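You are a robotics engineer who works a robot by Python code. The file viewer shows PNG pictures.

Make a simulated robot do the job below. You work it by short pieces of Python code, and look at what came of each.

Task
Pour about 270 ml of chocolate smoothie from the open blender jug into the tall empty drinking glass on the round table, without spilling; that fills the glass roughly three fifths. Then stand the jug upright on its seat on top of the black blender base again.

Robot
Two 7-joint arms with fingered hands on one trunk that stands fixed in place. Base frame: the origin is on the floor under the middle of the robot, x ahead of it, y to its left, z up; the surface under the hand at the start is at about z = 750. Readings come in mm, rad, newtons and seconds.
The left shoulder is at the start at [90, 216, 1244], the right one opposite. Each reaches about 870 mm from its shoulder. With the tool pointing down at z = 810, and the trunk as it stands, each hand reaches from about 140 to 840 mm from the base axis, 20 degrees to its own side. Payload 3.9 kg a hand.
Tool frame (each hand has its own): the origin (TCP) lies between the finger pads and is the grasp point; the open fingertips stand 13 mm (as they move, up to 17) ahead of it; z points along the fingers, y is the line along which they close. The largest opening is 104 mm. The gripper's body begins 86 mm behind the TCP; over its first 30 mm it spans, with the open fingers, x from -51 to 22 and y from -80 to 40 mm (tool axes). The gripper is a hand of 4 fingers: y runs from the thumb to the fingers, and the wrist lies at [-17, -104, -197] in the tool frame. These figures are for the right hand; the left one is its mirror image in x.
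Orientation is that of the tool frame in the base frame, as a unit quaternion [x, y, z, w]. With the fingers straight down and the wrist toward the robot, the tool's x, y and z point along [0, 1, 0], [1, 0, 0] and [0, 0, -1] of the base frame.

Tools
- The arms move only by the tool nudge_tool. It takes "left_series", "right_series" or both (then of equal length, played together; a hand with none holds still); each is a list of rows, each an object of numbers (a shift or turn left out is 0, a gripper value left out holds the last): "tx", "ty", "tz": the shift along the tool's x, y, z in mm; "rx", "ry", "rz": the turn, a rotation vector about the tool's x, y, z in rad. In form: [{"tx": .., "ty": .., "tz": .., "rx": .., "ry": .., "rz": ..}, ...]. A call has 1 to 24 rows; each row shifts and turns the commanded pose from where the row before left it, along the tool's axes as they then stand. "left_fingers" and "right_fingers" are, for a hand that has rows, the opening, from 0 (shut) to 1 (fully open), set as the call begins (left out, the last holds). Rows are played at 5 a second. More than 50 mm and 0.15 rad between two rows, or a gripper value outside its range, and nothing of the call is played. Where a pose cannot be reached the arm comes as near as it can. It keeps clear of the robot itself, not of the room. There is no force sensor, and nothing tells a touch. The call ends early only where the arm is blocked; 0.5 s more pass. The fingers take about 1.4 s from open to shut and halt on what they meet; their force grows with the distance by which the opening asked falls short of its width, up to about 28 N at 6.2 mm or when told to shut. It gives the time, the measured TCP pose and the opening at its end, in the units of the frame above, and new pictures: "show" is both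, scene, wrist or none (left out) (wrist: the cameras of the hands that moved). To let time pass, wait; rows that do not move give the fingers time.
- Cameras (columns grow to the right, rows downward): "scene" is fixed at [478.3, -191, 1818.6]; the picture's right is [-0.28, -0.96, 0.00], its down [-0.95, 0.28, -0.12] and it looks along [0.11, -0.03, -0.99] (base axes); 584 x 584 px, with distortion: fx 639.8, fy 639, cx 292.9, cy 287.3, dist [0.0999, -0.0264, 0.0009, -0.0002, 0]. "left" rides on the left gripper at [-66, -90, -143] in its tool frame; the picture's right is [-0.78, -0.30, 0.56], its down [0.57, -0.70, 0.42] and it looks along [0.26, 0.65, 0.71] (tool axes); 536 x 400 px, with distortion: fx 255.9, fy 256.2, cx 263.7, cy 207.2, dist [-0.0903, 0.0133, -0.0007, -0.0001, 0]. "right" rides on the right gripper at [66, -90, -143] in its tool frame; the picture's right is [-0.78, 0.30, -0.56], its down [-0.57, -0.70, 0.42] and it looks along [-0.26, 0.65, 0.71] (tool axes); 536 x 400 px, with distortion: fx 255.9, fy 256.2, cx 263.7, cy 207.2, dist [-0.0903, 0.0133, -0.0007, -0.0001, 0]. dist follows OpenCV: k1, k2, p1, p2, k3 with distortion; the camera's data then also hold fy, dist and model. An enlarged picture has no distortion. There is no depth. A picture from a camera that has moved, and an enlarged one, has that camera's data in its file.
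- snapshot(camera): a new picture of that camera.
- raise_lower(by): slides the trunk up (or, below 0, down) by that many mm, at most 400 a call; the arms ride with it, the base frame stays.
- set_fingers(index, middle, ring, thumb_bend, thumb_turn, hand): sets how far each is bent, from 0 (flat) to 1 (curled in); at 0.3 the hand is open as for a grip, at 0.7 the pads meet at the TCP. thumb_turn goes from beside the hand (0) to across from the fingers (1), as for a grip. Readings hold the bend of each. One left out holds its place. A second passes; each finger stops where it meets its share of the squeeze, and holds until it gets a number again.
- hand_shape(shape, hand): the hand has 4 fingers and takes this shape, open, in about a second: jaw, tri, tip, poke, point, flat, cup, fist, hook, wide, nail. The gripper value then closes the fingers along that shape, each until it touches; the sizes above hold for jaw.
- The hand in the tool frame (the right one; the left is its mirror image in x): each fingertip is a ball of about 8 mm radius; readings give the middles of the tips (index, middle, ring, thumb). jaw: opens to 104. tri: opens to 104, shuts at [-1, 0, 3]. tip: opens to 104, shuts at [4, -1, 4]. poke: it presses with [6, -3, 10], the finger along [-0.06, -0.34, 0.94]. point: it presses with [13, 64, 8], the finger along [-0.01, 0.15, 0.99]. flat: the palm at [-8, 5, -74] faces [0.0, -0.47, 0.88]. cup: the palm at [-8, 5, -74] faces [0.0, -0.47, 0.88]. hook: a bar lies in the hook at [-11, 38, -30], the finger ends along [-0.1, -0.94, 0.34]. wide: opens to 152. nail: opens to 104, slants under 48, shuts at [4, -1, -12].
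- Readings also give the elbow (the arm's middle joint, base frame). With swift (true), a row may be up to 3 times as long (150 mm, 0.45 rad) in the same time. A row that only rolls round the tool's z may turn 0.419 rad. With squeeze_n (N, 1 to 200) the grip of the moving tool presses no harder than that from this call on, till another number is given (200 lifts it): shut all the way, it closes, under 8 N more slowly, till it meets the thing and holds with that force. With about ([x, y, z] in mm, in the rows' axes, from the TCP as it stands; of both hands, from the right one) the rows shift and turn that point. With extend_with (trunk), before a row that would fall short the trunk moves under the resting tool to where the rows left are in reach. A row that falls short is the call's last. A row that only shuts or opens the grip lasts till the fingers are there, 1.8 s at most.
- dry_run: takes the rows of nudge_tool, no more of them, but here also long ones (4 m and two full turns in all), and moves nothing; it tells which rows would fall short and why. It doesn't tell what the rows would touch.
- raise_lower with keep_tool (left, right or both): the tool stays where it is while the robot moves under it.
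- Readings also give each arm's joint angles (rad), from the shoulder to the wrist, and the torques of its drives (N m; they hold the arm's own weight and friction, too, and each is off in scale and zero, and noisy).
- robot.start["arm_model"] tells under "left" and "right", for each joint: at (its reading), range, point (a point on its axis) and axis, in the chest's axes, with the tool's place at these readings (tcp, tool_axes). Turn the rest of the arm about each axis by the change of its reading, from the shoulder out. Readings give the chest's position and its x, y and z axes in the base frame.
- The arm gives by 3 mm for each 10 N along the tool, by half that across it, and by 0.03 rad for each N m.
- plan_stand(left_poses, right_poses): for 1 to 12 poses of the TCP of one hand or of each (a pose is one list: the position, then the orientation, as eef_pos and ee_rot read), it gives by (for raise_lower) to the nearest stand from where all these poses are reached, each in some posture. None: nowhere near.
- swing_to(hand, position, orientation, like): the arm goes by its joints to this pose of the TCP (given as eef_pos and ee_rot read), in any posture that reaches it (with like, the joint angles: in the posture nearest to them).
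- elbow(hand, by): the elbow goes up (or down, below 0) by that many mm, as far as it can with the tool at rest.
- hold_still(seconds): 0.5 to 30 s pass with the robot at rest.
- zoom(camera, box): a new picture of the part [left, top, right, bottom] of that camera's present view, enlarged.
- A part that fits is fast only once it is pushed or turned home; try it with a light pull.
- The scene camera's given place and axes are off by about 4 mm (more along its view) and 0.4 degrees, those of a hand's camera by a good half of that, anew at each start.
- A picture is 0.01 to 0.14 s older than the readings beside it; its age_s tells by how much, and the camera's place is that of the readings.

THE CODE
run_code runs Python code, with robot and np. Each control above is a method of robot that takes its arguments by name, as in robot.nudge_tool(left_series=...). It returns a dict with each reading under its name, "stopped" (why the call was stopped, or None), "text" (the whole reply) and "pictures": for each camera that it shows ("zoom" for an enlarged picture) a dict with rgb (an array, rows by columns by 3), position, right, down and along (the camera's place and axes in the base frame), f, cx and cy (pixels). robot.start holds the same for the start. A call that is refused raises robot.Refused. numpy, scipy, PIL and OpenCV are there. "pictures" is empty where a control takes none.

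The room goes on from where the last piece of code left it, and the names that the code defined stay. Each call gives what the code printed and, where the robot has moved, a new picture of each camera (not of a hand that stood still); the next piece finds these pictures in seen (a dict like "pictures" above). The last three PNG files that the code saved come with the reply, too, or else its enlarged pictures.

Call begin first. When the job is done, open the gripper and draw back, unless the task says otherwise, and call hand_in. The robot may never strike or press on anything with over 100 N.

Request:
begin()

```text
The code runs in /workdir/runs/start0.
t: 0.0
left_eef_pos: [502.1, 10.2, 1225.9]
left_ee_rot: [0.706, 0.708, 0.0, 0.001]
left_grip_width: 103.7
left_shape: jaw
left_bend: [0.3, 0.3, 0.3, 0.3, 0.98]
left_fingertips: [[-11.9, 58.7, 2.8], [11.6, 59.9, 4.4], [34.5, 60.9, 0.3], [0.1, -59.3, 1.3]]
left_joint angles: [1.658, 0.93, -0.929, 1.789, -1.843, 1.714, -1.988]
left_joint torques: [14.9, 4.24, 7.81, -2.36, -0.11, -0.35, 0.02]
left_elbow: [332.7, 349.4, 1325.6]
right_eef_pos: [461.9, -392.2, 1238.6]
right_ee_rot: [0.707, 0.707, 0.0, 0.0]
right_grip_width: 103.7
right_shape: jaw
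right_bend: [0.3, 0.3, 0.3, 0.3, 0.98]
right_fingertips: [[12.0, 59.0, 2.6], [-10.9, 59.3, 3.9], [-35.4, 59.3, 0.1], [0.5, -59.9, 0.9]]
right_joint angles: [0.11, 1.45, 0.586, 2.168, 1.494, -1.674, 0.555]
right_joint torques: [8.4, 15.68, 6.87, -1.24, -0.7, 0.75, 0.05]
right_elbow: [109.3, -509.6, 1208.4]
trunk travel left (down, up): [-675.0, 265.0]
chest position: [0.5, -1.2, 1222.6]
chest axes: [[1.0, 0.0004, -0.0002], [-0.0004, 1.0, 0.0001], [0.0002, -0.0001, 1.0]]
at 0 s; pictures: scene, right, left
```

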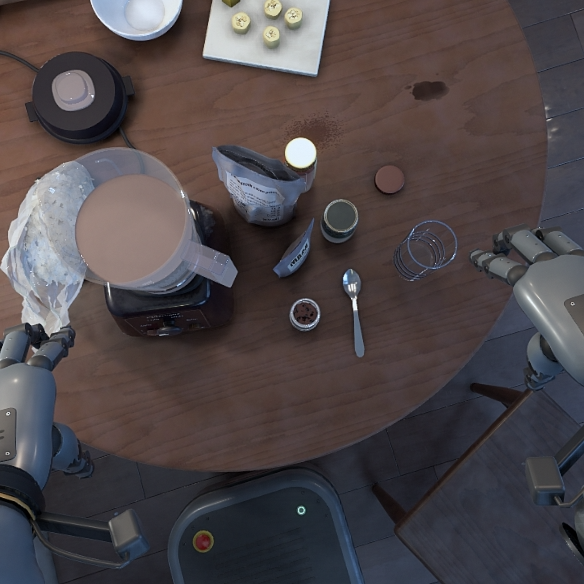

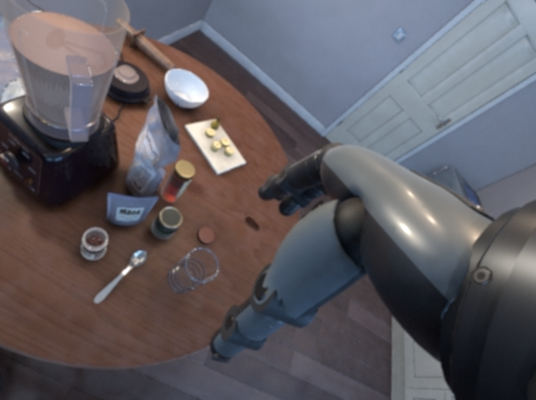

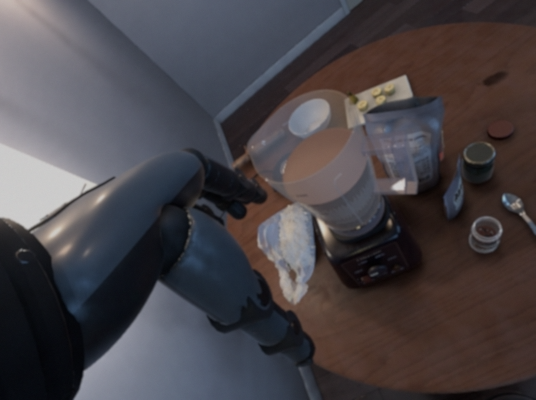

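```python
import numpy as np, cv2
from PIL import Image
print(robot.start.keys())
print(robot.start['arm_model'])
for k,p in robot.start['pictures'].items():
    print(k,{a:(b if a!='rgb' else b.shape) for a,b in p.items()})
z1=robot.zoom(camera='scene',box=[50,130,270,350])
z2=robot.zoom(camera='scene',box=[370,190,480,300])
z3=robot.zoom(camera='right',box=[0,0,210,210])
for i,z in enumerate([z1,z2,z3]):
    Image.fromarray(z['pictures']['zoom']['rgb']).save(f'z{i}.png')
    print({a:(b if a!='rgb' else b.shape) for a,b in z['pictures']['zoom'].items()})
```

```text
dict_keys(['stopped', 'text', 't', 'left_eef_pos', 'left_ee_rot', 'left_grip_width', 'left_shape', 'left_bend', 'left_fingertips', 'left_joint angles', 'left_joint torques', 'left_elbow', 'right_eef_pos', 'right_ee_rot', 'right_grip_width', 'right_shape', 'right_bend', 'right_fingertips', 'right_joint angles', 'right_joint torques', 'right_elbow', 'trunk travel left (down, up)', 'chest position', 'chest axes', 'pictures', 'arm_model'])
{'left': {'at': [1.65806, 0.93096, -0.92904, 1.78861, -1.84324, 1.71461, -1.98741], 'range': [[-1.15192, 2.96706], [-0.40143, 2.56563], [-2.56563, 2.56563], [0.03491, 2.51327], [-2.86234, 2.86234], [-2.00713, 2.00713], [-3.00197, 3.00197]], 'point': [[69.8, 153.7, 0.1], [90.3, 216.6, 21.4], [160.0, 263.7, 42.4], [335.3, 349.5, 103.7], [387.0, 261.5, 152.3], [396.5, 26.9, 200.9], [429.6, 26.9, 157.0]], 'axis': [[0.0, -0.9554, -0.2954], [-0.0873, -0.2943, 0.9517], [-0.8043, -0.5428, -0.2416], [0.4218, -0.2352, -0.8757], [-0.2348, 0.9045, -0.356], [0.73, 0.4059, 0.5499], [-0.6016, -0.0002, 0.7988]], 'slides': [False, False, False, False, False, False, False], 'tcp': [500.9, 10.1, 4.4], 'tool_axes': [[-0.0013, 1.0, -0.0007], [1.0, 0.0013, -0.0002], [-0.0002, -0.0007, -1.0]]}, 'right':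 {'at': [0.1103, 1.45037, 0.58713, 2.1684, 1.494, -1.67377, 0.55571], 'range': [[-1.15192, 2.96706], [-0.40143, 2.56563], [-2.56563, 2.56563], [0.03491, 2.51327], [-2.86234, 2.86234], [-2.00713, 2.00713], [-3.00197, 3.00197]], 'point': [[69.8, -153.4, 0.1], [72.1, -222.9, 0.2], [76.0, -308.9, -10.0], [108.1, -510.9, -14.9], [188.9, -478.8, 57.3], [356.9, -409.5, 213.8], [390.0, -409.4, 169.9]], 'axis': [[0.0, -0.9553, 0.2956], [-0.9939, -0.0326, -0.1054], [0.045, -0.992, -0.1176], [-0.6344, -0.1193, 0.7638], [0.6127, 0.5249, 0.5909], [0.4213, -0.8495, 0.3177], [0.6021, 0.0001, -0.7984]], 'slides': [False, False, False, False, False, False, False], 'tcp': [461.4, -392.6, 17.3], 'tool_axes': [[-0.0002, 1.0, -0.0001], [1.0, 0.0002, 0.0004], [0.0004, -0.0001, -1.0]]}}
scene {'position': array([ 478.3, -191. , 1818.6]), 'right': array([-0.282 , -0.9594,  0.    ]), 'down': array([-0.9527,  0.28  , -0.1179]), 'along': array([ 0.1131, -0.0333, -0.993 ]), 'f': 639.8, 'cx': 292.9, 'cy': 287.3, 'fy': 639.0, 'dist': array([ 0.0999, -0.0264,  0.0009, -0.0002,  0.    ]), 'model': 'radial', 'age_s': 0.062, 'rgb': (584, 584, 3)}
right {'position': array([ 371.4, -327.5, 1383. ]), 'right': array([ 0.2962, -0.7759,  0.5569]), 'down': array([-0.7022, -0.5721, -0.4237]), 'along': array([ 0.6474, -0.2655, -0.7144]), 'f': 255.9, 'cx': 263.7, 'cy': 207.2, 'fy': 256.2, 'dist': array([-0.0903,  0.0133, -0.0007, -0.0001,  0.    ]), 'model': 'radial', 'age_s': 0.024, 'rgb': (400, 536, 3)}
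left {'position': array([ 411.4,  -56.9, 1369.3]), 'right': array([-0.2958, -0.7769, -0.5559]), 'down': array([-0.7026,  0.5712, -0.4244]), 'along': array([ 0.6472,  0.265 , -0.7148]), 'f': 255.9, 'cx': 263.7, 'cy': 207.2, 'fy': 256.2, 'dist': array([-0.0903,  0.0133, -0.0007, -0.0001,  0.    ]), 'model': 'radial', 'age_s': 0.029, 'rgb': (400, 536, 3)}
{'position': array([ 478.3, -191. , 1818.6]), 'right': array([-0.282 , -0.9594,  0.    ]), 'down': array([-0.9527,  0.28  , -0.1179]), 'along': array([ 0.1131, -0.0333, -0.993 ]), 'f': 1703.5, 'cx': 641.0, 'cy': 417.0, 'age_s': 0.062, 'rgb': (584, 584, 3)}
{'position': array([ 478.3, -191. , 1818.6]), 'right': array([-0.282 , -0.9594,  0.    ]), 'down': array([-0.9527,  0.28  , -0.1179]), 'along': array([ 0.1131, -0.0333, -0.993 ]), 'f': 3402.0, 'cx': -405.8, 'cy': 516.4, 'age_s': 0.062, 'rgb': (584, 584, 3)}
{'position': array([ 371.4, -327.5, 1383. ]), 'right': array([ 0.2962, -0.7759,  0.5569]), 'down': array([-0.7022, -0.5721, -0.4237]), 'along': array([ 0.6474, -0.2655, -0.7144]), 'f': 417.9, 'cx': 534.8, 'cy': 390.1, 'age_s': 0.024, 'rgb': (396, 536, 3)}
at 0 s; pictures: z0.png, z1.png, z2.png
```

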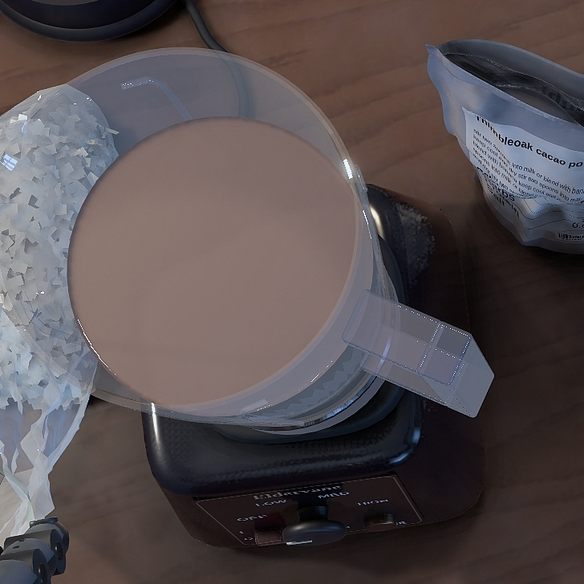

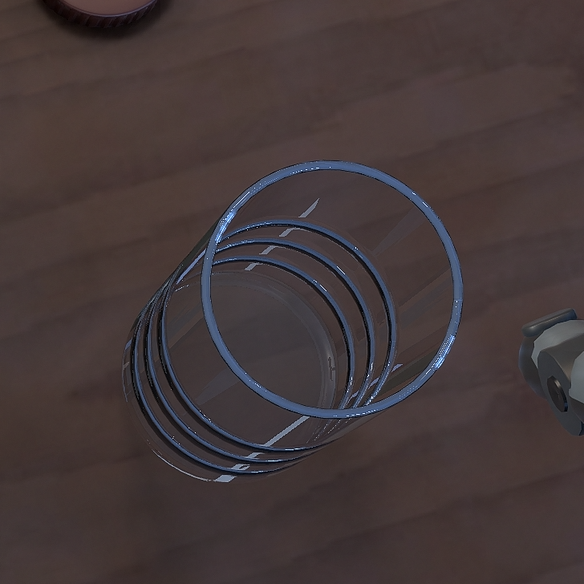

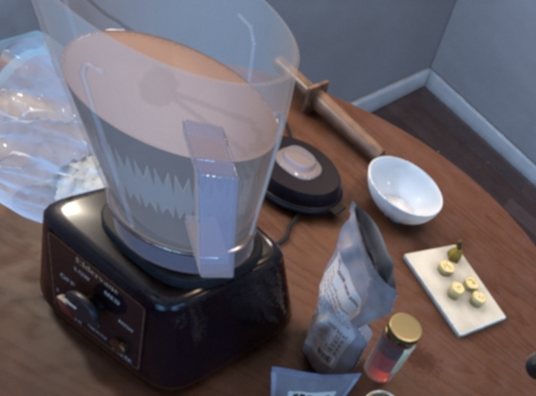

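```python
from scipy.spatial.transform import Rotation as Rot
from scipy.optimize import least_squares
np.set_printoptions(precision=3,suppress=True)
def ray(p,u,v):
    f=p['f'];fy=p.get('fy',f)
    if 'dist' in p:
        K=np.array([[f,0,p['cx']],[0,fy,p['cy']],[0,0,1]])
        x,y=cv2.undistortPoints(np.array([[[u,v]]],float),K,np.array(p['dist'],float))[0,0]
    else:
        x=(u-p['cx'])/f;y=(v-p['cy'])/fy
    d=x*np.array(p['right'])+y*np.array(p['down'])+np.array(p['along'])
    return np.array(p['position'],float),d/np.linalg.norm(d)
def proj(p,P):
    P=np.atleast_2d(P)-np.array(p['position'])
    x=P@p['right'];y=P@p['down'];z=P@p['along']
    x=x/z;y=y/z
    if 'dist' in p:
        k1,k2,p1,p2,k3=p['dist'];r2=x*x+y*y
        s=1+k1*r2+k2*r2*r2+k3*r2**3
        x,y=x*s+2*p1*x*y+p2*(r2+2*x*x),y*s+p1*(r2+2*y*y)+2*p2*x*y
    return np.stack([p['f']*x+p['cx'],p.get('fy',p['f'])*y+p['cy']],1)
def onz(p,u,v,z):
    o,d=ray(p,u,v);return o+d*(z-o[2])/d[2]
def tri(*obs):
    A=np.zeros((3,3));b=np.zeros(3);rs=[]
    for p,u,v in obs:
        o,d=ray(p,u,v);M=np.eye(3)-np.outer(d,d);A+=M;b+=M@o;rs.append((o,M))
    X=np.linalg.solve(A,b)
    return X,[round(float(np.linalg.norm(M@(X-o))),1) for o,M in rs]
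Z={}
def zoom(name,cam,box,scale=1):
    z=robot.zoom(camera=cam,box=box)['pictures']['zoom'];Z[name]=z
    im=Image.fromarray(z['rgb'])
    if scale!=1: im=im.resize((int(im.width*scale),int(im.height*scale)),Image.LANCZOS)
    im.save(name+'.png');return z
Z['s_jug']=z1['pictures']['zoom'];Z['s_glass']=z2['pictures']['zoom'];Z['r_jug']=z3['pictures']['zoom']
S0=robot.start['pictures']
zoom('l_jug','left',[230,70,450,300])
zoom('r_glass','right',[140,225,250,310])
zoom('r_jug2','right',[0,0,150,150])
```

```text
at 0 s; pictures: l_jug.png, r_glass.png, r_jug2.png
```

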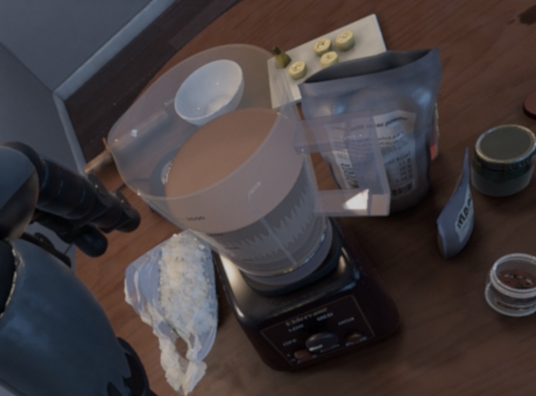

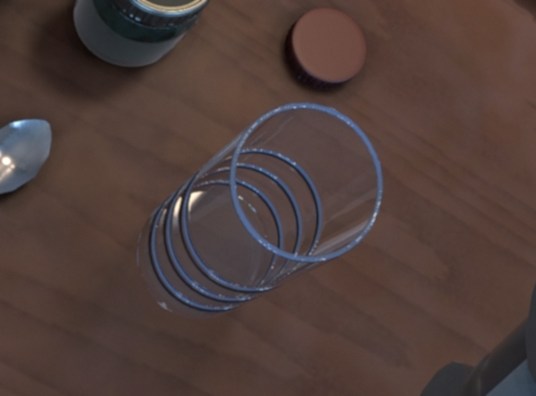

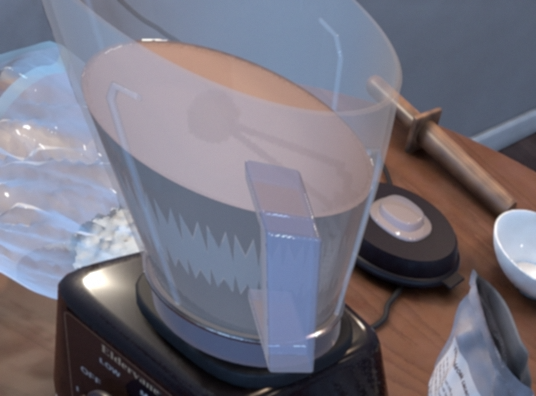

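```python
G,e=tri((Z['s_glass'],333,289),(Z['r_glass'],307,182));print('glass rim',G,e)
for uv in [(203,289),(463,289),(333,160),(333,418)]: print(np.linalg.norm(onz(Z['s_glass'],*uv,G[2])-G))
print('brown lid',tri((S0['scene'],389.5,179),(S0['right'],206.5,234.5),(S0['left'],501,129)))
print('stain',tri((S0['scene'],429,90),(S0['right'],252,223),(S0['left'],495,78)))
print('spoon end',tri((S0['scene'],360,356),(S0['right'],96,302)))
# handle corners
print('top outer near',tri((Z['s_jug'],449,384),(Z['r_jug2'],270,238)))
print('top outer far',tri((Z['s_jug'],473,335),(Z['r_jug2'],318,238)))
print('bot outer near',tri((Z['s_jug'],476,417),(Z['r_jug2'],270,372),(Z['l_jug'],388,215)))
print('bot outer far',tri((Z['s_jug'],494,375),(Z['r_jug2'],313,372)))
print('top root near',tri((Z['s_jug'],343,339),(Z['r_jug2'],246,161)))
print('top root far',tri((Z['s_jug'],365,290),(Z['r_jug2'],298,170)))
zoom('s_jug_w','scene',[30,110,250,330],1.6)
zoom('l_jug2','left',[240,80,400,240],1.6)
```

```text
glass rim [ 587.18  -436.115  889.746] [0.4, 0.4]
35.68291796724924
36.37739423422327
36.64482977812824
35.96593228736806
brown lid (array([ 725.953, -435.804,  761.87 ]), [3.7, 1.4, 4.5])
stain (array([ 857.842, -548.1  ,  752.885]), [3.9, 2.2, 4.6])
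spoon end (array([ 458.19 , -303.138,  730.507]), [0.0, 0.0])
top outer near (array([ 594.728, -140.816, 1109.474]), [0.7, 0.7])
top outer far (array([ 610.181, -155.549, 1115.065]), [1.8, 1.8])
bot outer near (array([ 591.508, -142.59 , 1001.4  ]), [2.4, 1.2, 2.2])
bot outer far (array([ 611.295, -155.291,  998.036]), [0.6, 0.6])
top root near (array([ 624.817, -103.475, 1113.396]), [0.9, 0.9])
top root far (array([ 642.149, -117.854, 1114.254]), [0.9, 0.9])
at 0 s; pictures: s_jug_w.png, l_jug2.png
```

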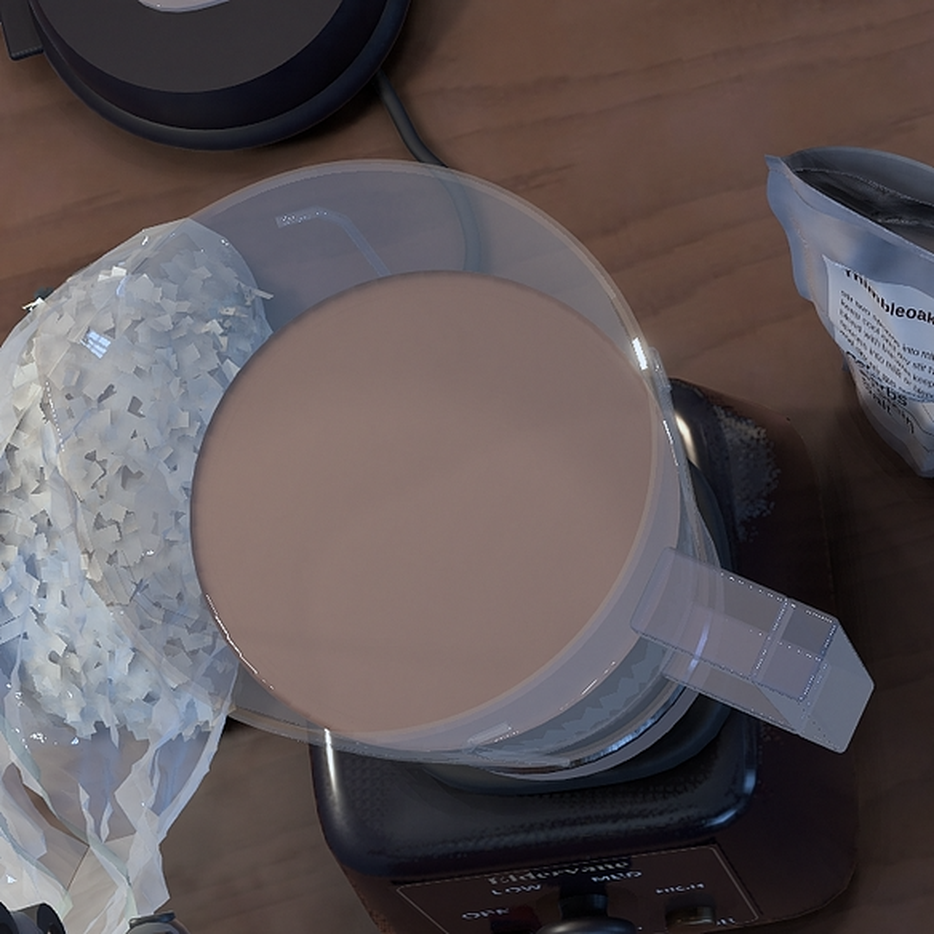

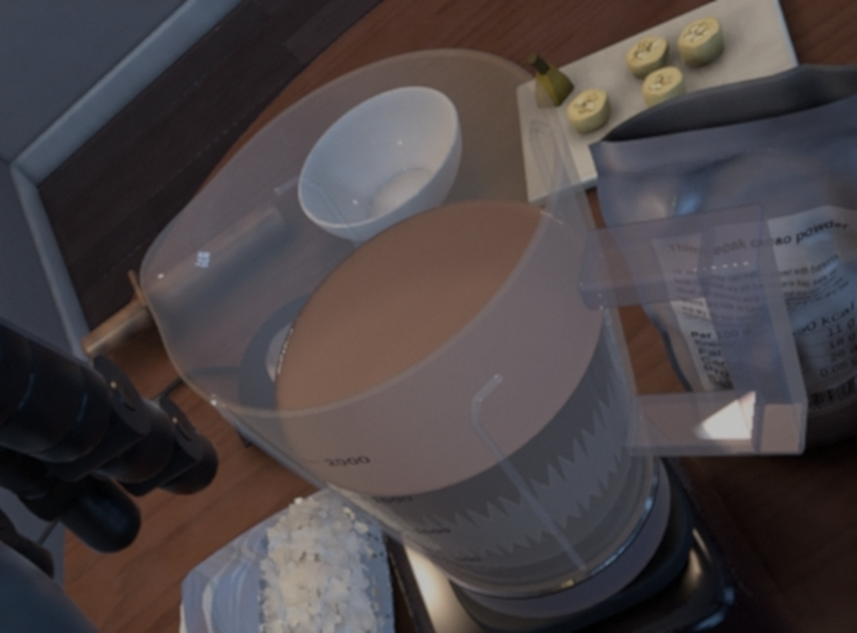

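```python
def fitcirc(obs,x0):
    def res(x):
        r=[]
        for p,pts,s in obs:
            for u,v in pts:
                P=onz(p,(u+.5)/s-.5,(v+.5)/s-.5,x[2]); r.append(np.hypot(*(P[:2]-x[:2]))-x[3])
        return r
    s=least_squares(res,x0);return s.x,np.round(s.fun,1)
rim_s=[(360,160),(450,170),(520,200),(600,280),(640,350),(380,760),(300,742),(235,715),(200,210),(280,172)]
rim_l=[(440,49),(380,58),(300,98),(280,415),(350,400),(430,355),(500,285),(490,55),(220,403)]
print(fitcirc([(Z['s_jug_w'],rim_s,1.6),(Z['l_jug2'],rim_l,1.6)],[680,-50,1150,80]))
liq_s=[(430,270),(340,288),(250,355),(200,460),(192,530),(215,625),(280,700),(330,732),(420,750),(560,305),(630,370)]
liq_l=[(490,200),(420,215),(350,255),(300,310),(277,390),(300,455),(350,488),(420,490),(500,455),(570,380),(600,310)]
print(fitcirc([(Z['s_jug_w'],liq_s,1.6),(Z['l_jug2'],liq_l,1.6)],[680,-50,1090,70]))
print('spout',tri((Z['s_jug_w'],52/1.6,330/1.6),(Z['l_jug2'],141/1.6,272/1.6)))
```

```text
(array([ 679.588,  -56.558, 1150.231,   74.484]), array([ 0.7,  0.4, -0.1, -2.2, -1.9,  3.5,  0.1, -1.4,  1.5,  1.4,  0.5,
        0.3, -2.1, -0.6,  0.3,  0.5,  0.3,  1.4, -2.6]))
(array([ 680.845,  -57.172, 1074.493,   67.315]), array([ 0.8,  2.3,  2.5,  1.4,  1.8,  2.3,  1.3,  1.5,  0.3, -1.4, -2.5,
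        1.8, -0.5, -1.4, -1.7, -3.7, -3.6, -1.9, -0.8, -0.6, -0.6,  2.4]))
spout (array([ 732.841,   11.857, 1147.22 ]), [0.3, 0.3])
at 0 s; pictures: none, as the robot has not moved
```

```python
AM=robot.start['arm_model']
last=dict(robot.start)
def pose(r,h): return np.array(r[h+'_eef_pos'],float),Rot.from_quat(r[h+'_ee_rot']).as_matrix()
CMD={h:pose(robot.start,h) for h in('left','right')}
def fk(h,q,chest=None):
    m=AM[h];R=np.eye(3);t=np.zeros(3);pts=[]
    for i in range(7):
        p=np.array(m['point'][i]);a=np.array(m['axis'][i]);a=a/np.linalg.norm(a)
        pts.append(R@p+t)
        Ri=Rot.from_rotvec(a*(q[i]-m['at'][i])).as_matrix()
        t=R@(p-Ri@p)+t;R=R@Ri
    c=np.array(last['chest position']) if chest is None else np.array(chest)
    return R@np.array(m['tcp'])+t+c,R@np.array(m['tool_axes']).T,np.array(pts)+c
def mkrows(start,poses):
    p,R=start;rows=[]
    for p2,R2 in poses:
        t=R.T@(p2-p);r=Rot.from_matrix(R.T@R2).as_rotvec()
        rows.append(dict(zip(('tx','ty','tz','rx','ry','rz'),map(float,[*t,*r]))));p,R=p2,R2
    return rows
def interp(a,b,n=None,step=35,rstep=0.11,smooth=False):
    (p,R),(p2,R2)=a,b;p2=np.array(p2,float)
    r=Rot.from_matrix(R.T@R2).as_rotvec()
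    if n is None: n=max(1,int(np.ceil(max(np.linalg.norm(p2-p)/step,np.linalg.norm(r)/rstep)*(1.5 if smooth else 1))))
    s=np.arange(1,n+1)/n
    if smooth: s=s*s*(3-2*s)
    return [(p+(p2-p)*k,R@Rot.from_rotvec(r*k).as_matrix()) for k in s]
def rep(r,hs=('left','right')):
    global last
    last=r
    for h in hs:
        p,R=pose(r,h)
        print(h,'t',r['t'],'pos',p,'dpos',np.round(p-CMD[h][0],1),'drot',np.round(np.degrees(Rot.from_matrix(R@CMD[h][1].T).as_rotvec()),2),'q',r[h+'_joint angles'],'w',r[h+'_grip_width'],'bend',r[h+'_bend'])
    if r['stopped']: print('STOPPED',r['stopped'],r['text'][:600])
def play(h,poses,quiet=False,**kw):
    global last
    for i in range(0,len(poses),24):
        ch=poses[i:i+24]
        r=robot.nudge_tool(**{h+'_series':mkrows(CMD[h],ch)},**kw)
        CMD[h]=ch[-1];last=r
        if r['stopped'] or 'short' in r['text']:
            print('!!',r['text'][:800]);CMD[h]=pose(r,h);break
    if not quiet: rep(r,(h,))
    return r
def move(h,p,R=None,n=None,step=35,rstep=0.11,smooth=False,**kw):
    R=CMD[h][1] if R is None else R
    return play(h,interp(CMD[h],(np.array(p,float),R),n,step,rstep,smooth),**kw)
def dry(h,poses,start=None):
    r=robot.dry_run(**{h+'_series':mkrows(start or CMD[h],poses)});print(r['text']);return r
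def Rhead(deg):
    z=np.array([np.cos(np.radians(deg)),np.sin(np.radians(deg)),0]);x=np.array([0,0,1.]);return np.stack([x,np.cross(z,x),z],1)
print(fk('right',last['right_joint angles'])[:2])
dry('right',[(np.array([500,-330,1200.]),Rhead(50))])
```

```text
(array([ 461.923, -393.941, 1239.277]), array([[-0.   ,  1.   , -0.001],
       [ 1.   ,  0.   , -0.   ],
       [-0.   , -0.001, -1.   ]]))
every row is in reach
right fingertips at the last pose, as now bent (base frame): [[547.0, -366.0, 1213.0], [548.0, -366.0, 1190.0], [545.0, -368.0, 1166.0], [454.0, -291.0, 1201.0]]
at 0 s; pictures: scene
```

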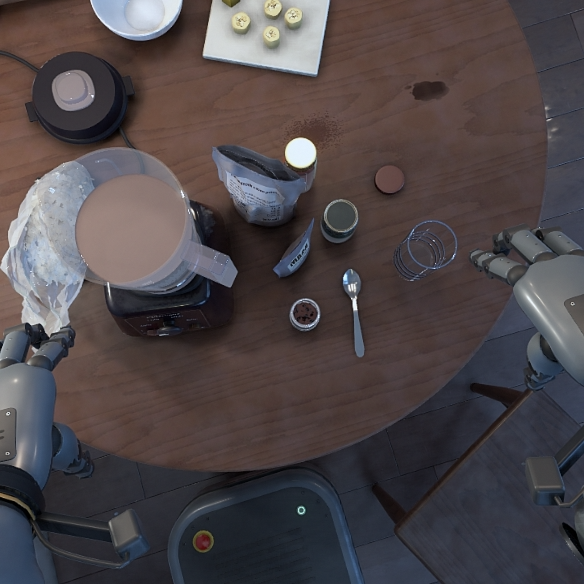

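```python
r=move('right',[540,-310,1220],Rhead(50),rstep=0.13)
print(r['right_elbow'],r['right_joint torques'],r['chest position'])
```

```text
right t 3.2 pos [ 539.7 -310.1 1218.8] dpos [-0.3 -0.1 -1.2] drot [-0.32  0.12  0.12] q [-0.044, 0.408, 0.37, 2.449, 0.771, -0.887, 1.489] w 103.6 bend [0.3, 0.3, 0.3, 0.3, 0.98]
[87.0, -345.1, 959.9] [7.83, 9.32, 3.05, 4.96, -0.31, 1.08, -0.16] [0.4, -1.3, 1222.6]
at 3 s; pictures: scene, right
```

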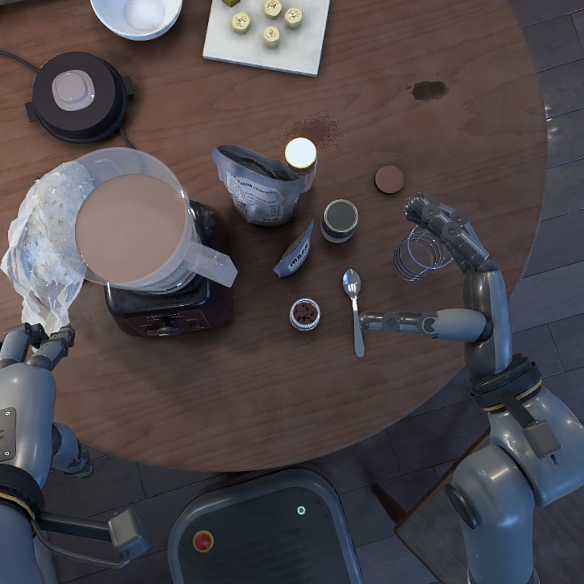

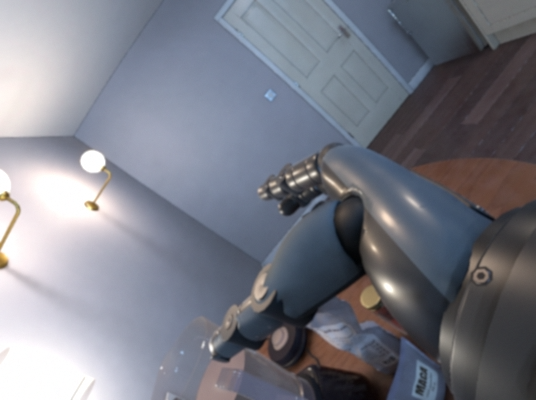

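```python
def ortho(p,O,U,V,ur,vr,res=0.25,grid=10,lab=20):
    # picture of plane O+u*U+v*V ; u to the right, v up
    us=np.arange(ur[0],ur[1],res);vs=np.arange(vr[1],vr[0],-res)
    uu,vv=np.meshgrid(us,vs)
    P=np.array(O)+uu.reshape(-1,1)*np.array(U)+vv.reshape(-1,1)*np.array(V)
    m=proj(p,P).reshape(*uu.shape,2).astype(np.float32)
    im=cv2.remap(p['rgb'],m[...,0],m[...,1],cv2.INTER_CUBIC)
    im=np.clip(255*(im/255.)**0.7,0,255).astype(np.uint8)
    if grid:
        ov=im.copy()
        for u in range(int(np.ceil(ur[0]/grid)*grid),int(ur[1]),grid):
            c=int((u-ur[0])/res);cv2.line(ov,(c,0),(c,im.shape[0]),(255,255,0),1)
            if u%lab==0: cv2.putText(im,str(u),(c+2,12),0,0.4,(255,255,255),1);cv2.putText(ov,str(u),(c+2,12),0,0.4,(255,255,255),1)
        for v in range(int(np.ceil(vr[0]/grid)*grid),int(vr[1]),grid):
            c=int((vr[1]-v)/res);cv2.line(ov,(0,c),(im.shape[1],c),(255,255,0),1)
            if v%lab==0: cv2.putText(im,str(v),(2,c-2),0,0.4,(255,255,255),1);cv2.putText(ov,str(v),(2,c-2),0,0.4,(255,255,255),1)
        im=cv2.addWeighted(im,0.78,ov,0.22,0)
    return im
def zoomat(cam,P,half,ref=None):
    ref=ref or robot.snapshot(camera=cam)['pictures'][cam]
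    u,v=proj(ref,P)[0];H,W=ref['rgb'].shape[:2]
    hv=half*H/W
    u=np.clip(u,half,W-half);v=np.clip(v,hv,H-hv)
    return robot.zoom(camera=cam,box=[int(u-half),int(v-hv),int(u+half),int(v+hv)])['pictures']['zoom']
def handprof(r,h='right',x=12):
    p,R=pose(r,h)
    z=zoomat('scene',p+R@np.array([0,10,-45]),110,S0['scene'])
    return ortho(z,p+R[:,0]*x,R[:,1],R[:,2],(-70,90),(-130,30),0.27)
ims=[handprof(last)]
r=robot.hand_shape(shape='hook',hand='right');print(r['right_fingertips'],r['right_bend'],r['right_grip_width'])
ims.append(handprof(r))
for f in (0.5,0.0):
    r=robot.nudge_tool(right_series=[{}]*6,right_fingers=f);print(f,r['right_fingertips'],r['right_bend'],r['right_grip_width'])
    ims.append(handprof(r))
Image.fromarray(np.vstack([np.hstack(ims[:2]),np.hstack(ims[2:])])).save('prof.png')
```

```text
[[9.9, 33.2, -15.5], [-10.9, 38.4, -8.2], [-32.9, 35.3, -13.4], [50.2, 47.9, -40.2]] [0.59, 0.51, 0.53, 0.75, 0.14] 39.6
0.5 [[9.2, 12.4, -32.2], [-11.4, 13.0, -26.3], [-31.3, 8.7, -33.2], [50.2, 47.9, -40.2]] [0.81, 0.78, 0.79, 0.75, 0.14] 20.1
0.0 [[9.0, 1.4, -60.1], [-10.3, 1.7, -57.4], [-31.7, -1.8, -61.4], [40.5, 51.6, -43.7]] [1.0, 1.0, 1.0, 0.79, 0.14] 0.0
at 9 s; pictures: scene, right, prof.png
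```

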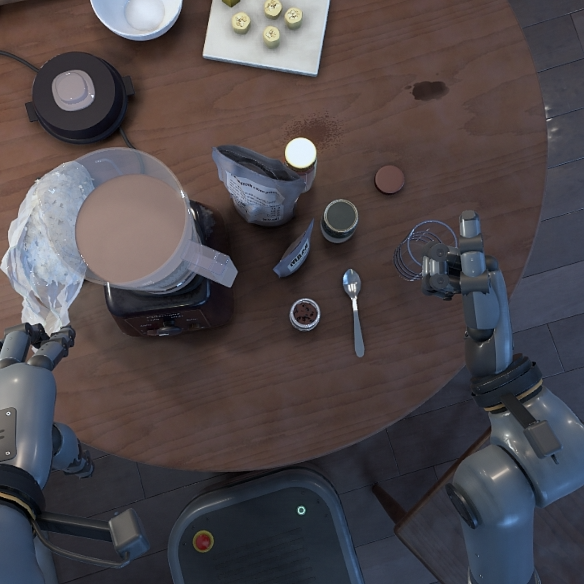

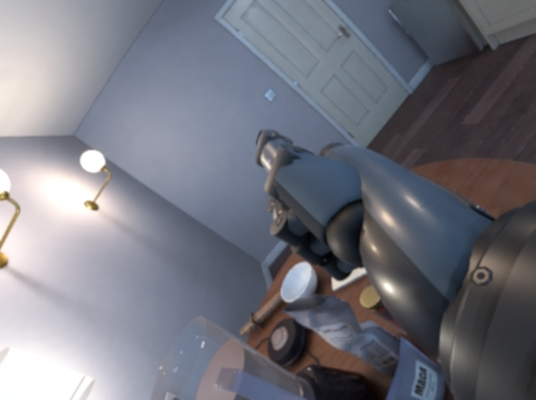

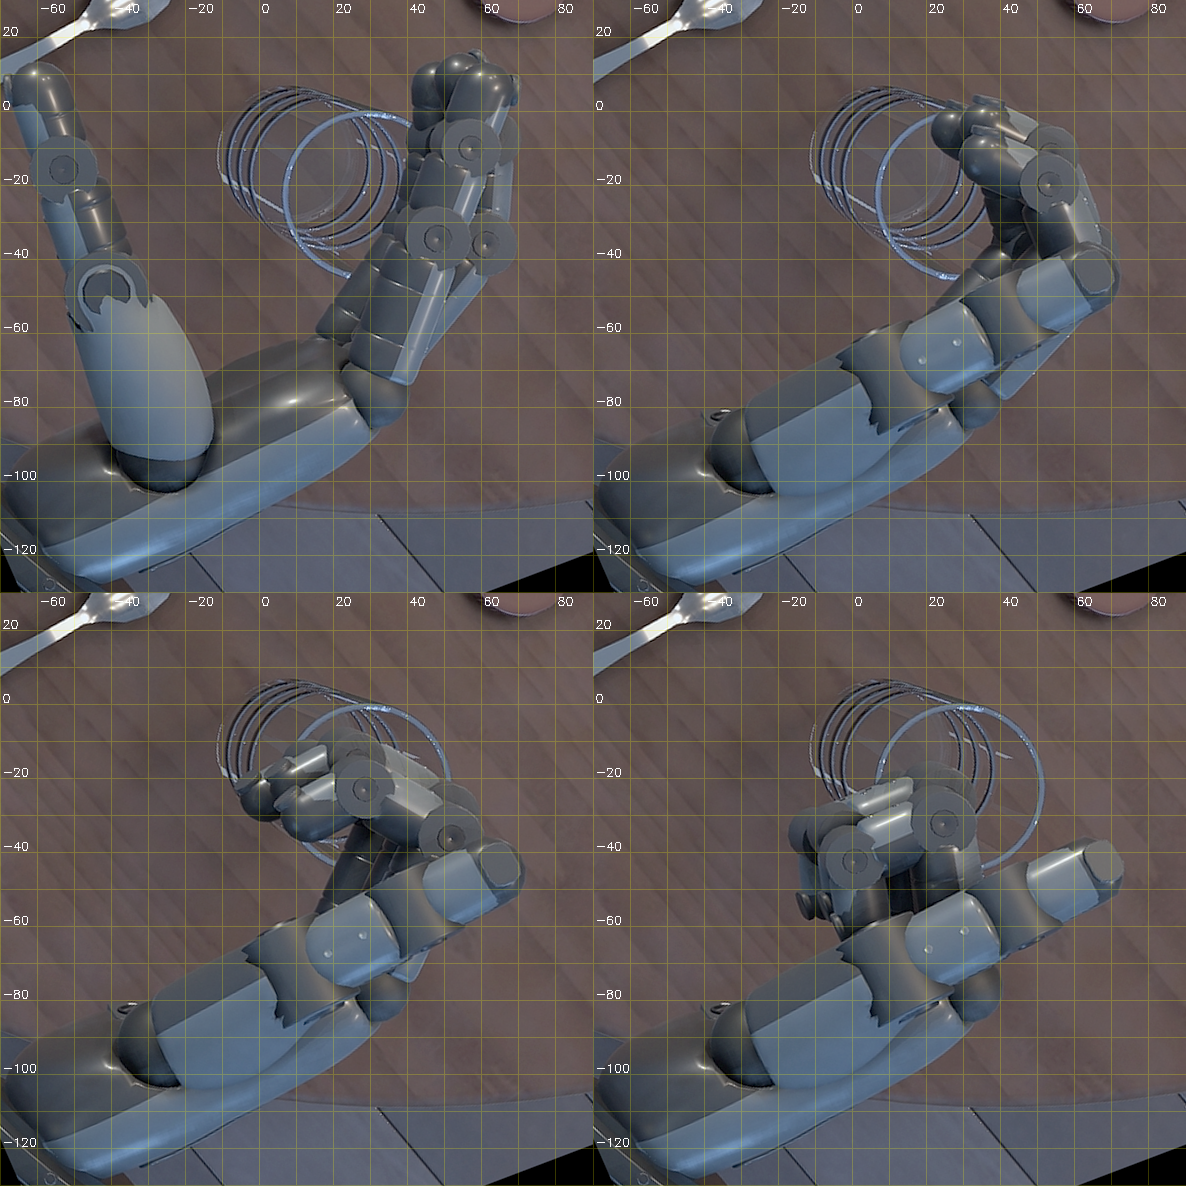

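```python
r=robot.nudge_tool(right_series=[{}]*4,right_fingers=1.0);last=r
CAM={'left':(np.array([-66,-90,-143.]),np.array([[-0.78,-0.30,0.56],[0.57,-0.70,0.42],[0.26,0.65,0.71]]).T)}
for h in('left','right'):
    p,R=pose(robot.start,h);c=S0[h]
    CAM[h]=(R.T@(c['position']-p),R.T@np.stack([c['right'],c['down'],c['along']],1))
def ik(h,p,R,q0,chest=None,w=2.0):
    lo,hi=np.array(AM[h]['range']).T;q0=np.clip(np.array(q0,float),lo+.031,hi-.031)
    def res(q):
        P,RR,_=fk(h,q,chest)
        return np.r_[P-p,300*Rot.from_matrix(RR@R.T).as_rotvec(),w*(q-q0)]
    s=least_squares(res,q0,bounds=(lo+.03,hi-.03))
    return s.x,np.linalg.norm(s.fun[:6]),np.min(np.minimum(s.x-lo,hi-s.x))
def campose(h,C,T,uv,roll):
    C=np.array(C,float);d=np.array(T)-C;d/=np.linalg.norm(d)
    rt=np.cross(d,[0,0,1.]);rt/=np.linalg.norm(rt);dn=np.cross(d,rt)
    Rw=np.stack([rt,dn,d],1)@Rot.from_rotvec([0,0,np.radians(roll)]).as_matrix()
    dc=np.array([(uv[0]-263.7)/256,(uv[1]-207.2)/256,1]);dc/=np.linalg.norm(dc)
    ax=np.cross(dc,[0,0,1.]);Rc=Rot.from_rotvec(ax/np.linalg.norm(ax)*np.arccos(dc[2])).as_matrix()
    Rcam=Rw@Rc;R=Rcam@CAM[h][1].T
    U,_,Vt=np.linalg.svd(R);R=U@Vt
    return C-R@CAM[h][0],R
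for roll in range(-180,180,30):
    p,R=campose('left',[420,150,1060],[680,-57,1030],(385,190),roll)
    q,e,m=ik('left',p,R,last['left_joint angles'])
    print(roll,p.round(),'z',R[:,2].round(2),'ang',np.degrees(Rot.from_matrix(R@CMD['left'][1].T).magnitude()).round(),q.round(2),round(e,1),round(m,2),fk('left',q)[2][[3,5]].round().tolist())
```

```text
-180 [ 501.  -11. 1092.] z [ 0.83 -0.4   0.39] ang 172.0 [ 2.85 -0.37 -2.33  2.34 -2.83  1.53 -2.12] 53.9 0.03 [[158.0, -36.0, 1392.0], [286.0, 89.0, 1096.0]]
-150 [ 489.  -18. 1048.] z [ 0.67 -0.61  0.43] ang 161.0 [ 0.54  1.07 -1.24  2.21 -0.77 -0.46 -1.32] 0.1 0.3 [[206.0, 450.0, 1098.0], [322.0, 129.0, 1058.0]]
-120 [ 493.   -7. 1004.] z [ 0.51 -0.8   0.33] ang 135.0 [ 0.55  1.08 -1.3   2.11 -0.88 -0.48 -1.71] 0.1 0.4 [[205.0, 452.0, 1100.0], [328.0, 142.0, 1021.0]]
-90 [510.  19. 971.] z [ 0.39 -0.91  0.13] ang 110.0 [ 0.53  1.11 -1.29  2.   -1.   -0.47 -2.07] 0.1 0.51 [[199.0, 458.0, 1105.0], [346.0, 168.0, 995.0]]
-60 [537.  54. 958.] z [ 0.35 -0.93 -0.14] ang 87.0 [-0.04  0.66 -0.37  1.9  -2.2   0.26 -1.85] 0.1 0.61 [[86.0, 392.0, 987.0], [370.0, 199.0, 988.0]]
-30 [565.  88. 968.] z [ 0.39 -0.84 -0.38] ang 68.0 [ 0.06  0.83 -0.38  1.88 -2.31  0.15 -2.08] 0.1 0.56 [[115.0, 427.0, 1021.0], [394.0, 228.0, 1002.0]]
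0 [ 588.  113. 1000.] z [ 0.51 -0.66 -0.55] ang 58.0 [ 0.15  0.95 -0.36  1.91 -2.47  0.11 -2.27] 0.1 0.39 [[135.0, 449.0, 1053.0], [413.0, 246.0, 1033.0]]
30 [ 599.  120. 1043.] z [ 0.67 -0.46 -0.59] ang 61.0 [ 0.22  1.05 -0.34  2.   -2.69  0.12 -2.44] 0.1 0.17 [[150.0, 465.0, 1083.0], [420.0, 249.0, 1073.0]]
60 [ 596.  109. 1088.] z [ 0.83 -0.27 -0.49] ang 75.0 [ 0.3   1.14 -0.35  2.11 -2.83  0.16 -2.69] 0.1 0.03 [[163.0, 475.0, 1110.0], [414.0, 236.0, 1111.0]]
90 [ 578.   83. 1121.] z [ 0.95 -0.15 -0.28] ang 96.0 [ 0.51  1.31 -0.47  2.22 -2.83  0.21 -2.97] 19.2 0.03 [[184.0, 487.0, 1169.0], [400.0, 218.0, 1155.0]]
120 [ 552.   48. 1134.] z [ 0.99 -0.14 -0.02] ang 121.0 [ 1.45  1.53 -1.25  2.38 -2.83  0.4  -2.97] 71.4 0.03 [[214.0, 470.0, 1312.0], [369.0, 174.0, 1222.0]]
150 [ 524.   14. 1123.] z [ 0.95 -0.23  0.23] ang 146.0 [ 2.89 -0.37 -2.42  2.36 -2.83  1.58 -1.51] 57.8 0.03 [[150.0, -36.0, 1397.0], [304.0, 104.0, 1120.0]]
at 11 s; pictures: scene, right
```

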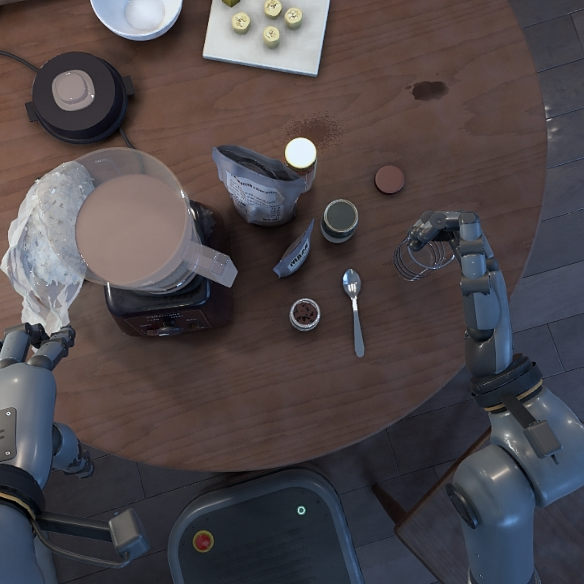

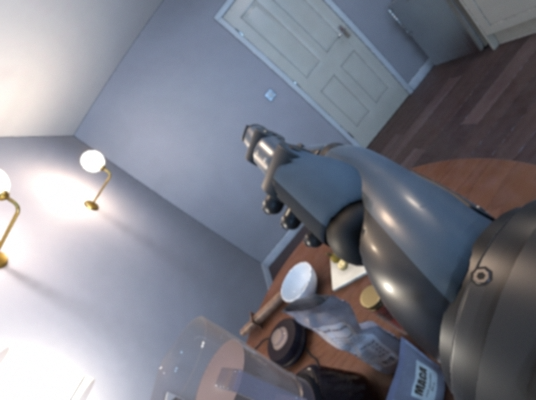

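```python
robot.hand_shape(shape='fist',hand='left')
p,R=campose('left',[420,150,1060],[680,-57,1030],(385,190),0)
mid=(np.array([530,130,1150.]),R)
path=interp(CMD['left'],mid)+interp(mid,(p,R))
d=dry('left',path)
if 'every row is in reach' in d['text']:
    play('left',path)
    zoom('l_side','left',[270,70,536,330],1.8)
```

```text
every row is in reach
left fingertips at the last pose, as now bent (base frame): [[552.0, 142.0, 1031.0], [558.0, 156.0, 1019.0], [561.0, 171.0, 1007.0], [584.0, 110.0, 1037.0]]
left t 16.5 pos [ 586.1  112.4 1000.7] dpos [-1.9 -0.1  1.1] drot [ 0.14  0.2  -0.2 ] q [0.194, 1.026, -0.401, 1.991, -2.88, 0.175, -1.789] w 0.2 bend [0.99, 1.0, 1.0, 0.86, 0.84]
at 16 s; pictures: scene, left, l_side.png
```

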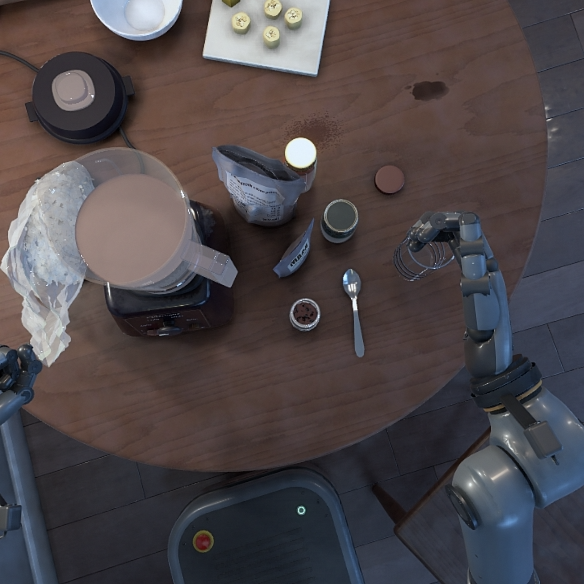

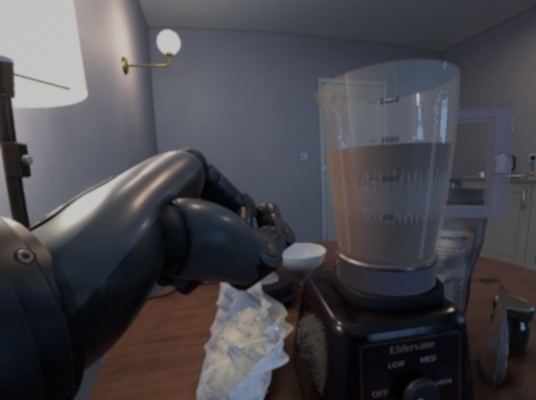

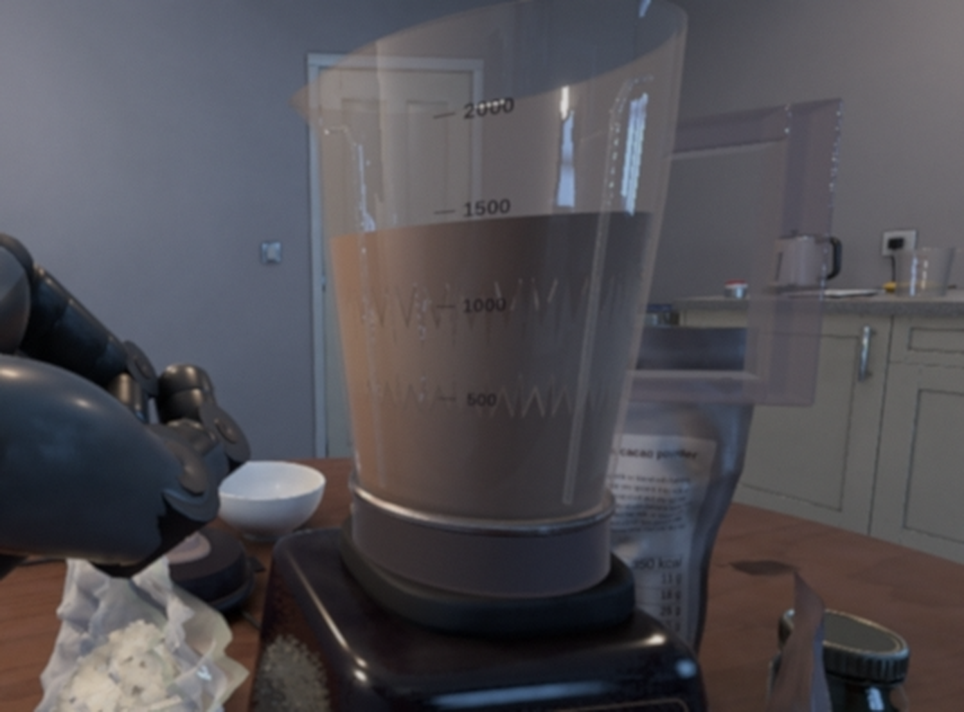

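```python
L1=seen['left']
JC=np.array([680,-57,0.]);a=np.radians(50.5);E=np.array([np.cos(a),np.sin(a),0]);Zv=np.array([0,0,1.])
zoom('l_side2','left',[290,40,536,320])
im=ortho(L1,JC,-E,Zv,(-110,140),(880,1180),0.3)
Image.fromarray(im).save('side.png')
zoom('l_handle','left',[410,90,536,230],1.6)
zoom('l_seat','left',[310,230,470,340],1.6)
```

```text
at 16 s; pictures: side.png, l_handle.png, l_seat.png
```

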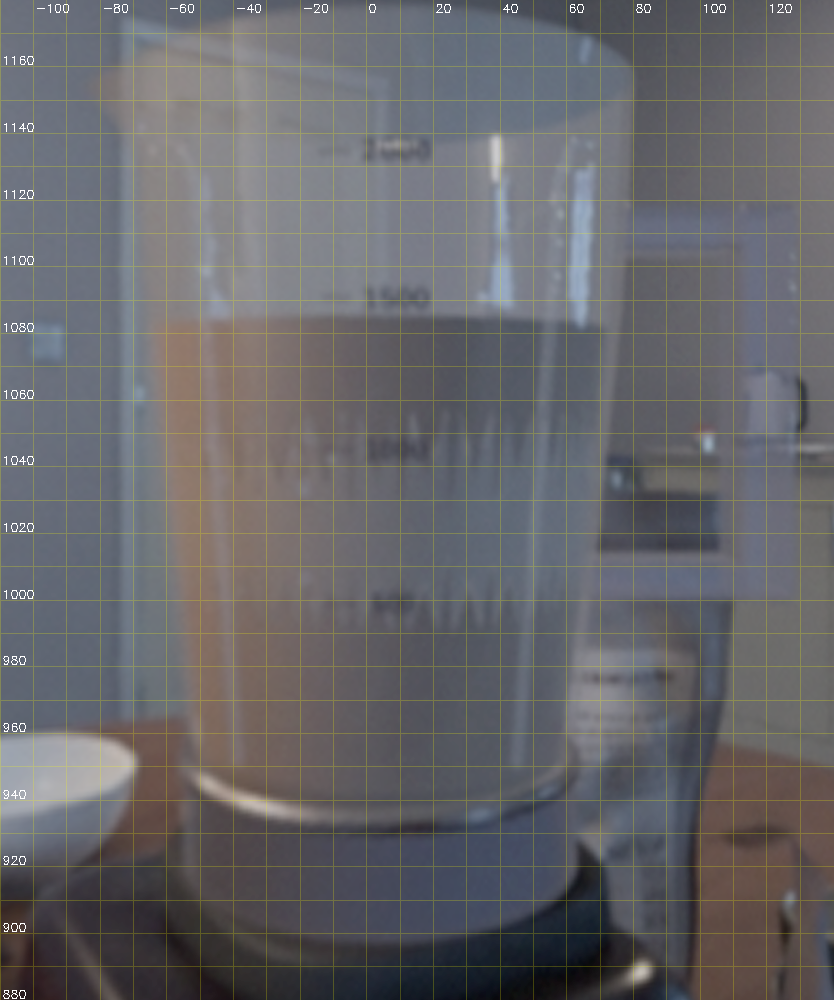

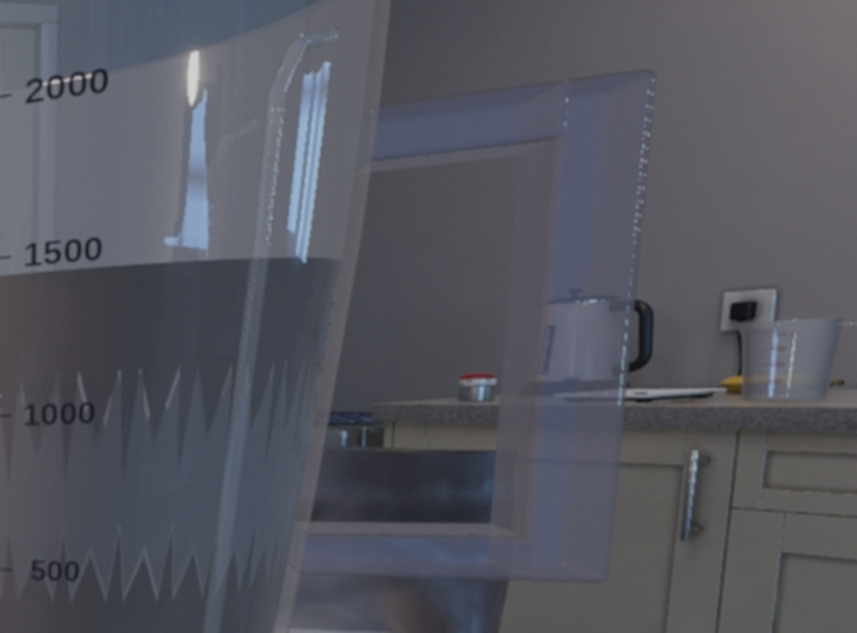

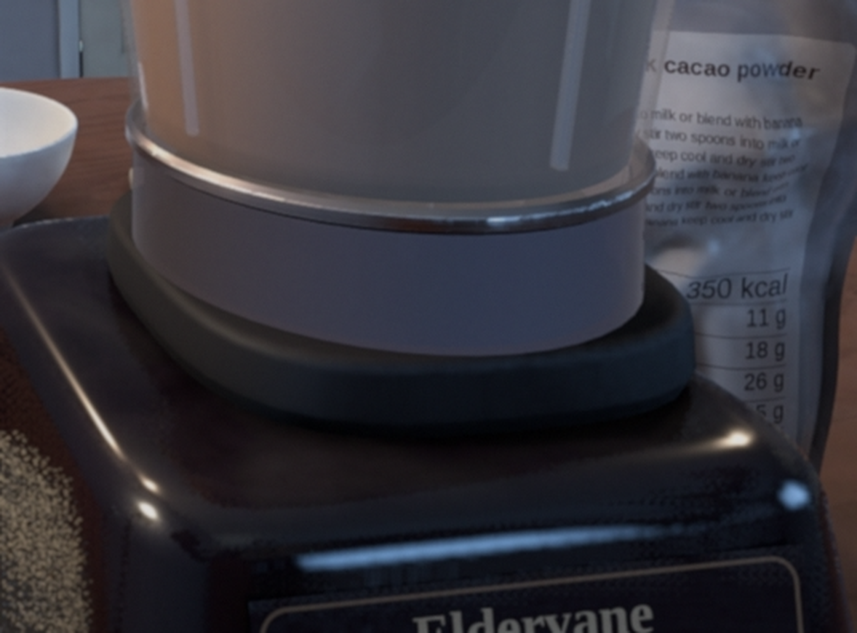

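```python
print('left fist',last['left_fingertips'])
ims=[]
for f in (0.8,0.6,0.4,0.3,0.2,0.1):
    r=robot.nudge_tool(right_series=[{}]*3,right_fingers=f);print(f,r['right_fingertips'],r['right_bend'],r['right_grip_width'])
    if f in(0.8,0.4,0.2): ims.append(handprof(r,x=18)[40:460,150:])
for b in (0.95,0.9,0.85,0.8,0.75):
    r=robot.set_fingers(index=b,middle=b,ring=b,hand='right');print('set',b,r['right_fingertips'],r['right_bend'],r['right_grip_width'])
    if b in(0.9,0.85,0.8): ims.append(handprof(r,x=18)[40:460,150:])
last=r
Image.fromarray(np.vstack([np.hstack(ims[:3]),np.hstack(ims[3:])])).save('prof.png')
```

```text
left fist [[-7.8, -5.3, -56.2], [10.8, -7.0, -55.9], [29.7, -10.0, -62.1], [-21.2, 17.2, -18.7]]
0.8 [[9.1, 23.0, -21.3], [-11.2, 25.4, -15.6], [-31.9, 19.9, -21.1], [49.7, 47.9, -42.2]] [0.72, 0.69, 0.71, 0.76, 0.13] 32.1
0.6 [[8.6, 15.5, -28.3], [-10.6, 16.0, -23.0], [-31.2, 11.4, -29.4], [49.7, 47.9, -42.2]] [0.78, 0.76, 0.77, 0.75, 0.13] 23.8
0.4 [[9.4, 8.4, -36.5], [-10.5, 9.4, -32.6], [-30.8, 6.9, -37.5], [48.1, 48.0, -40.5]] [0.84, 0.82, 0.82, 0.77, 0.14] 16.1
0.3 [[8.8, 7.4, -39.9], [-11.4, 8.3, -36.1], [-30.5, 5.8, -41.4], [47.1, 49.4, -41.5]] [0.86, 0.84, 0.85, 0.76, 0.13] 12.3
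0.2 [[8.0, 5.1, -43.9], [-11.1, 4.8, -41.4], [-30.8, 1.7, -45.5], [48.9, 47.6, -41.5]] [0.9, 0.88, 0.88, 0.78, 0.13] 8.0
0.1 [[8.4, 1.9, -48.1], [-11.0, 3.3, -45.9], [-31.0, 0.8, -50.2], [43.7, 49.9, -42.5]] [0.93, 0.92, 0.91, 0.8, 0.13] 4.5
set 0.95 [[6.4, -11.6, -48.2], [-11.4, -10.4, -48.1], [-29.2, -13.7, -53.3], [50.1, 46.7, -40.9]] [0.95, 0.95, 0.95, 0.77, 0.14] 58.1
set 0.9 [[7.1, -15.1, -38.6], [-10.5, -12.6, -38.0], [-28.4, -16.5, -43.0], [50.1, 46.7, -40.9]] [0.91, 0.9, 0.9, 0.77, 0.14] 60.9
set 0.85 [[6.2, -15.3, -26.4], [-11.6, -12.6, -27.2], [-29.0, -15.0, -30.7], [50.1, 46.7, -40.9]] [0.86, 0.85, 0.85, 0.77, 0.14] 62.9
set 0.8 [[6.2, -10.8, -15.3], [-11.1, -9.0, -15.9], [-28.4, -10.0, -19.9], [50.1, 46.7, -40.9]] [0.81, 0.8, 0.8, 0.77, 0.14] 63.2
set 0.75 [[7.6, -2.8, -4.0], [-11.0, -1.3, -6.0], [-27.9, -3.4, -8.0], [50.1, 46.7, -40.9]] [0.75, 0.75, 0.75, 0.77, 0.14] 61.5
at 28 s; pictures: scene, right, prof.png
```

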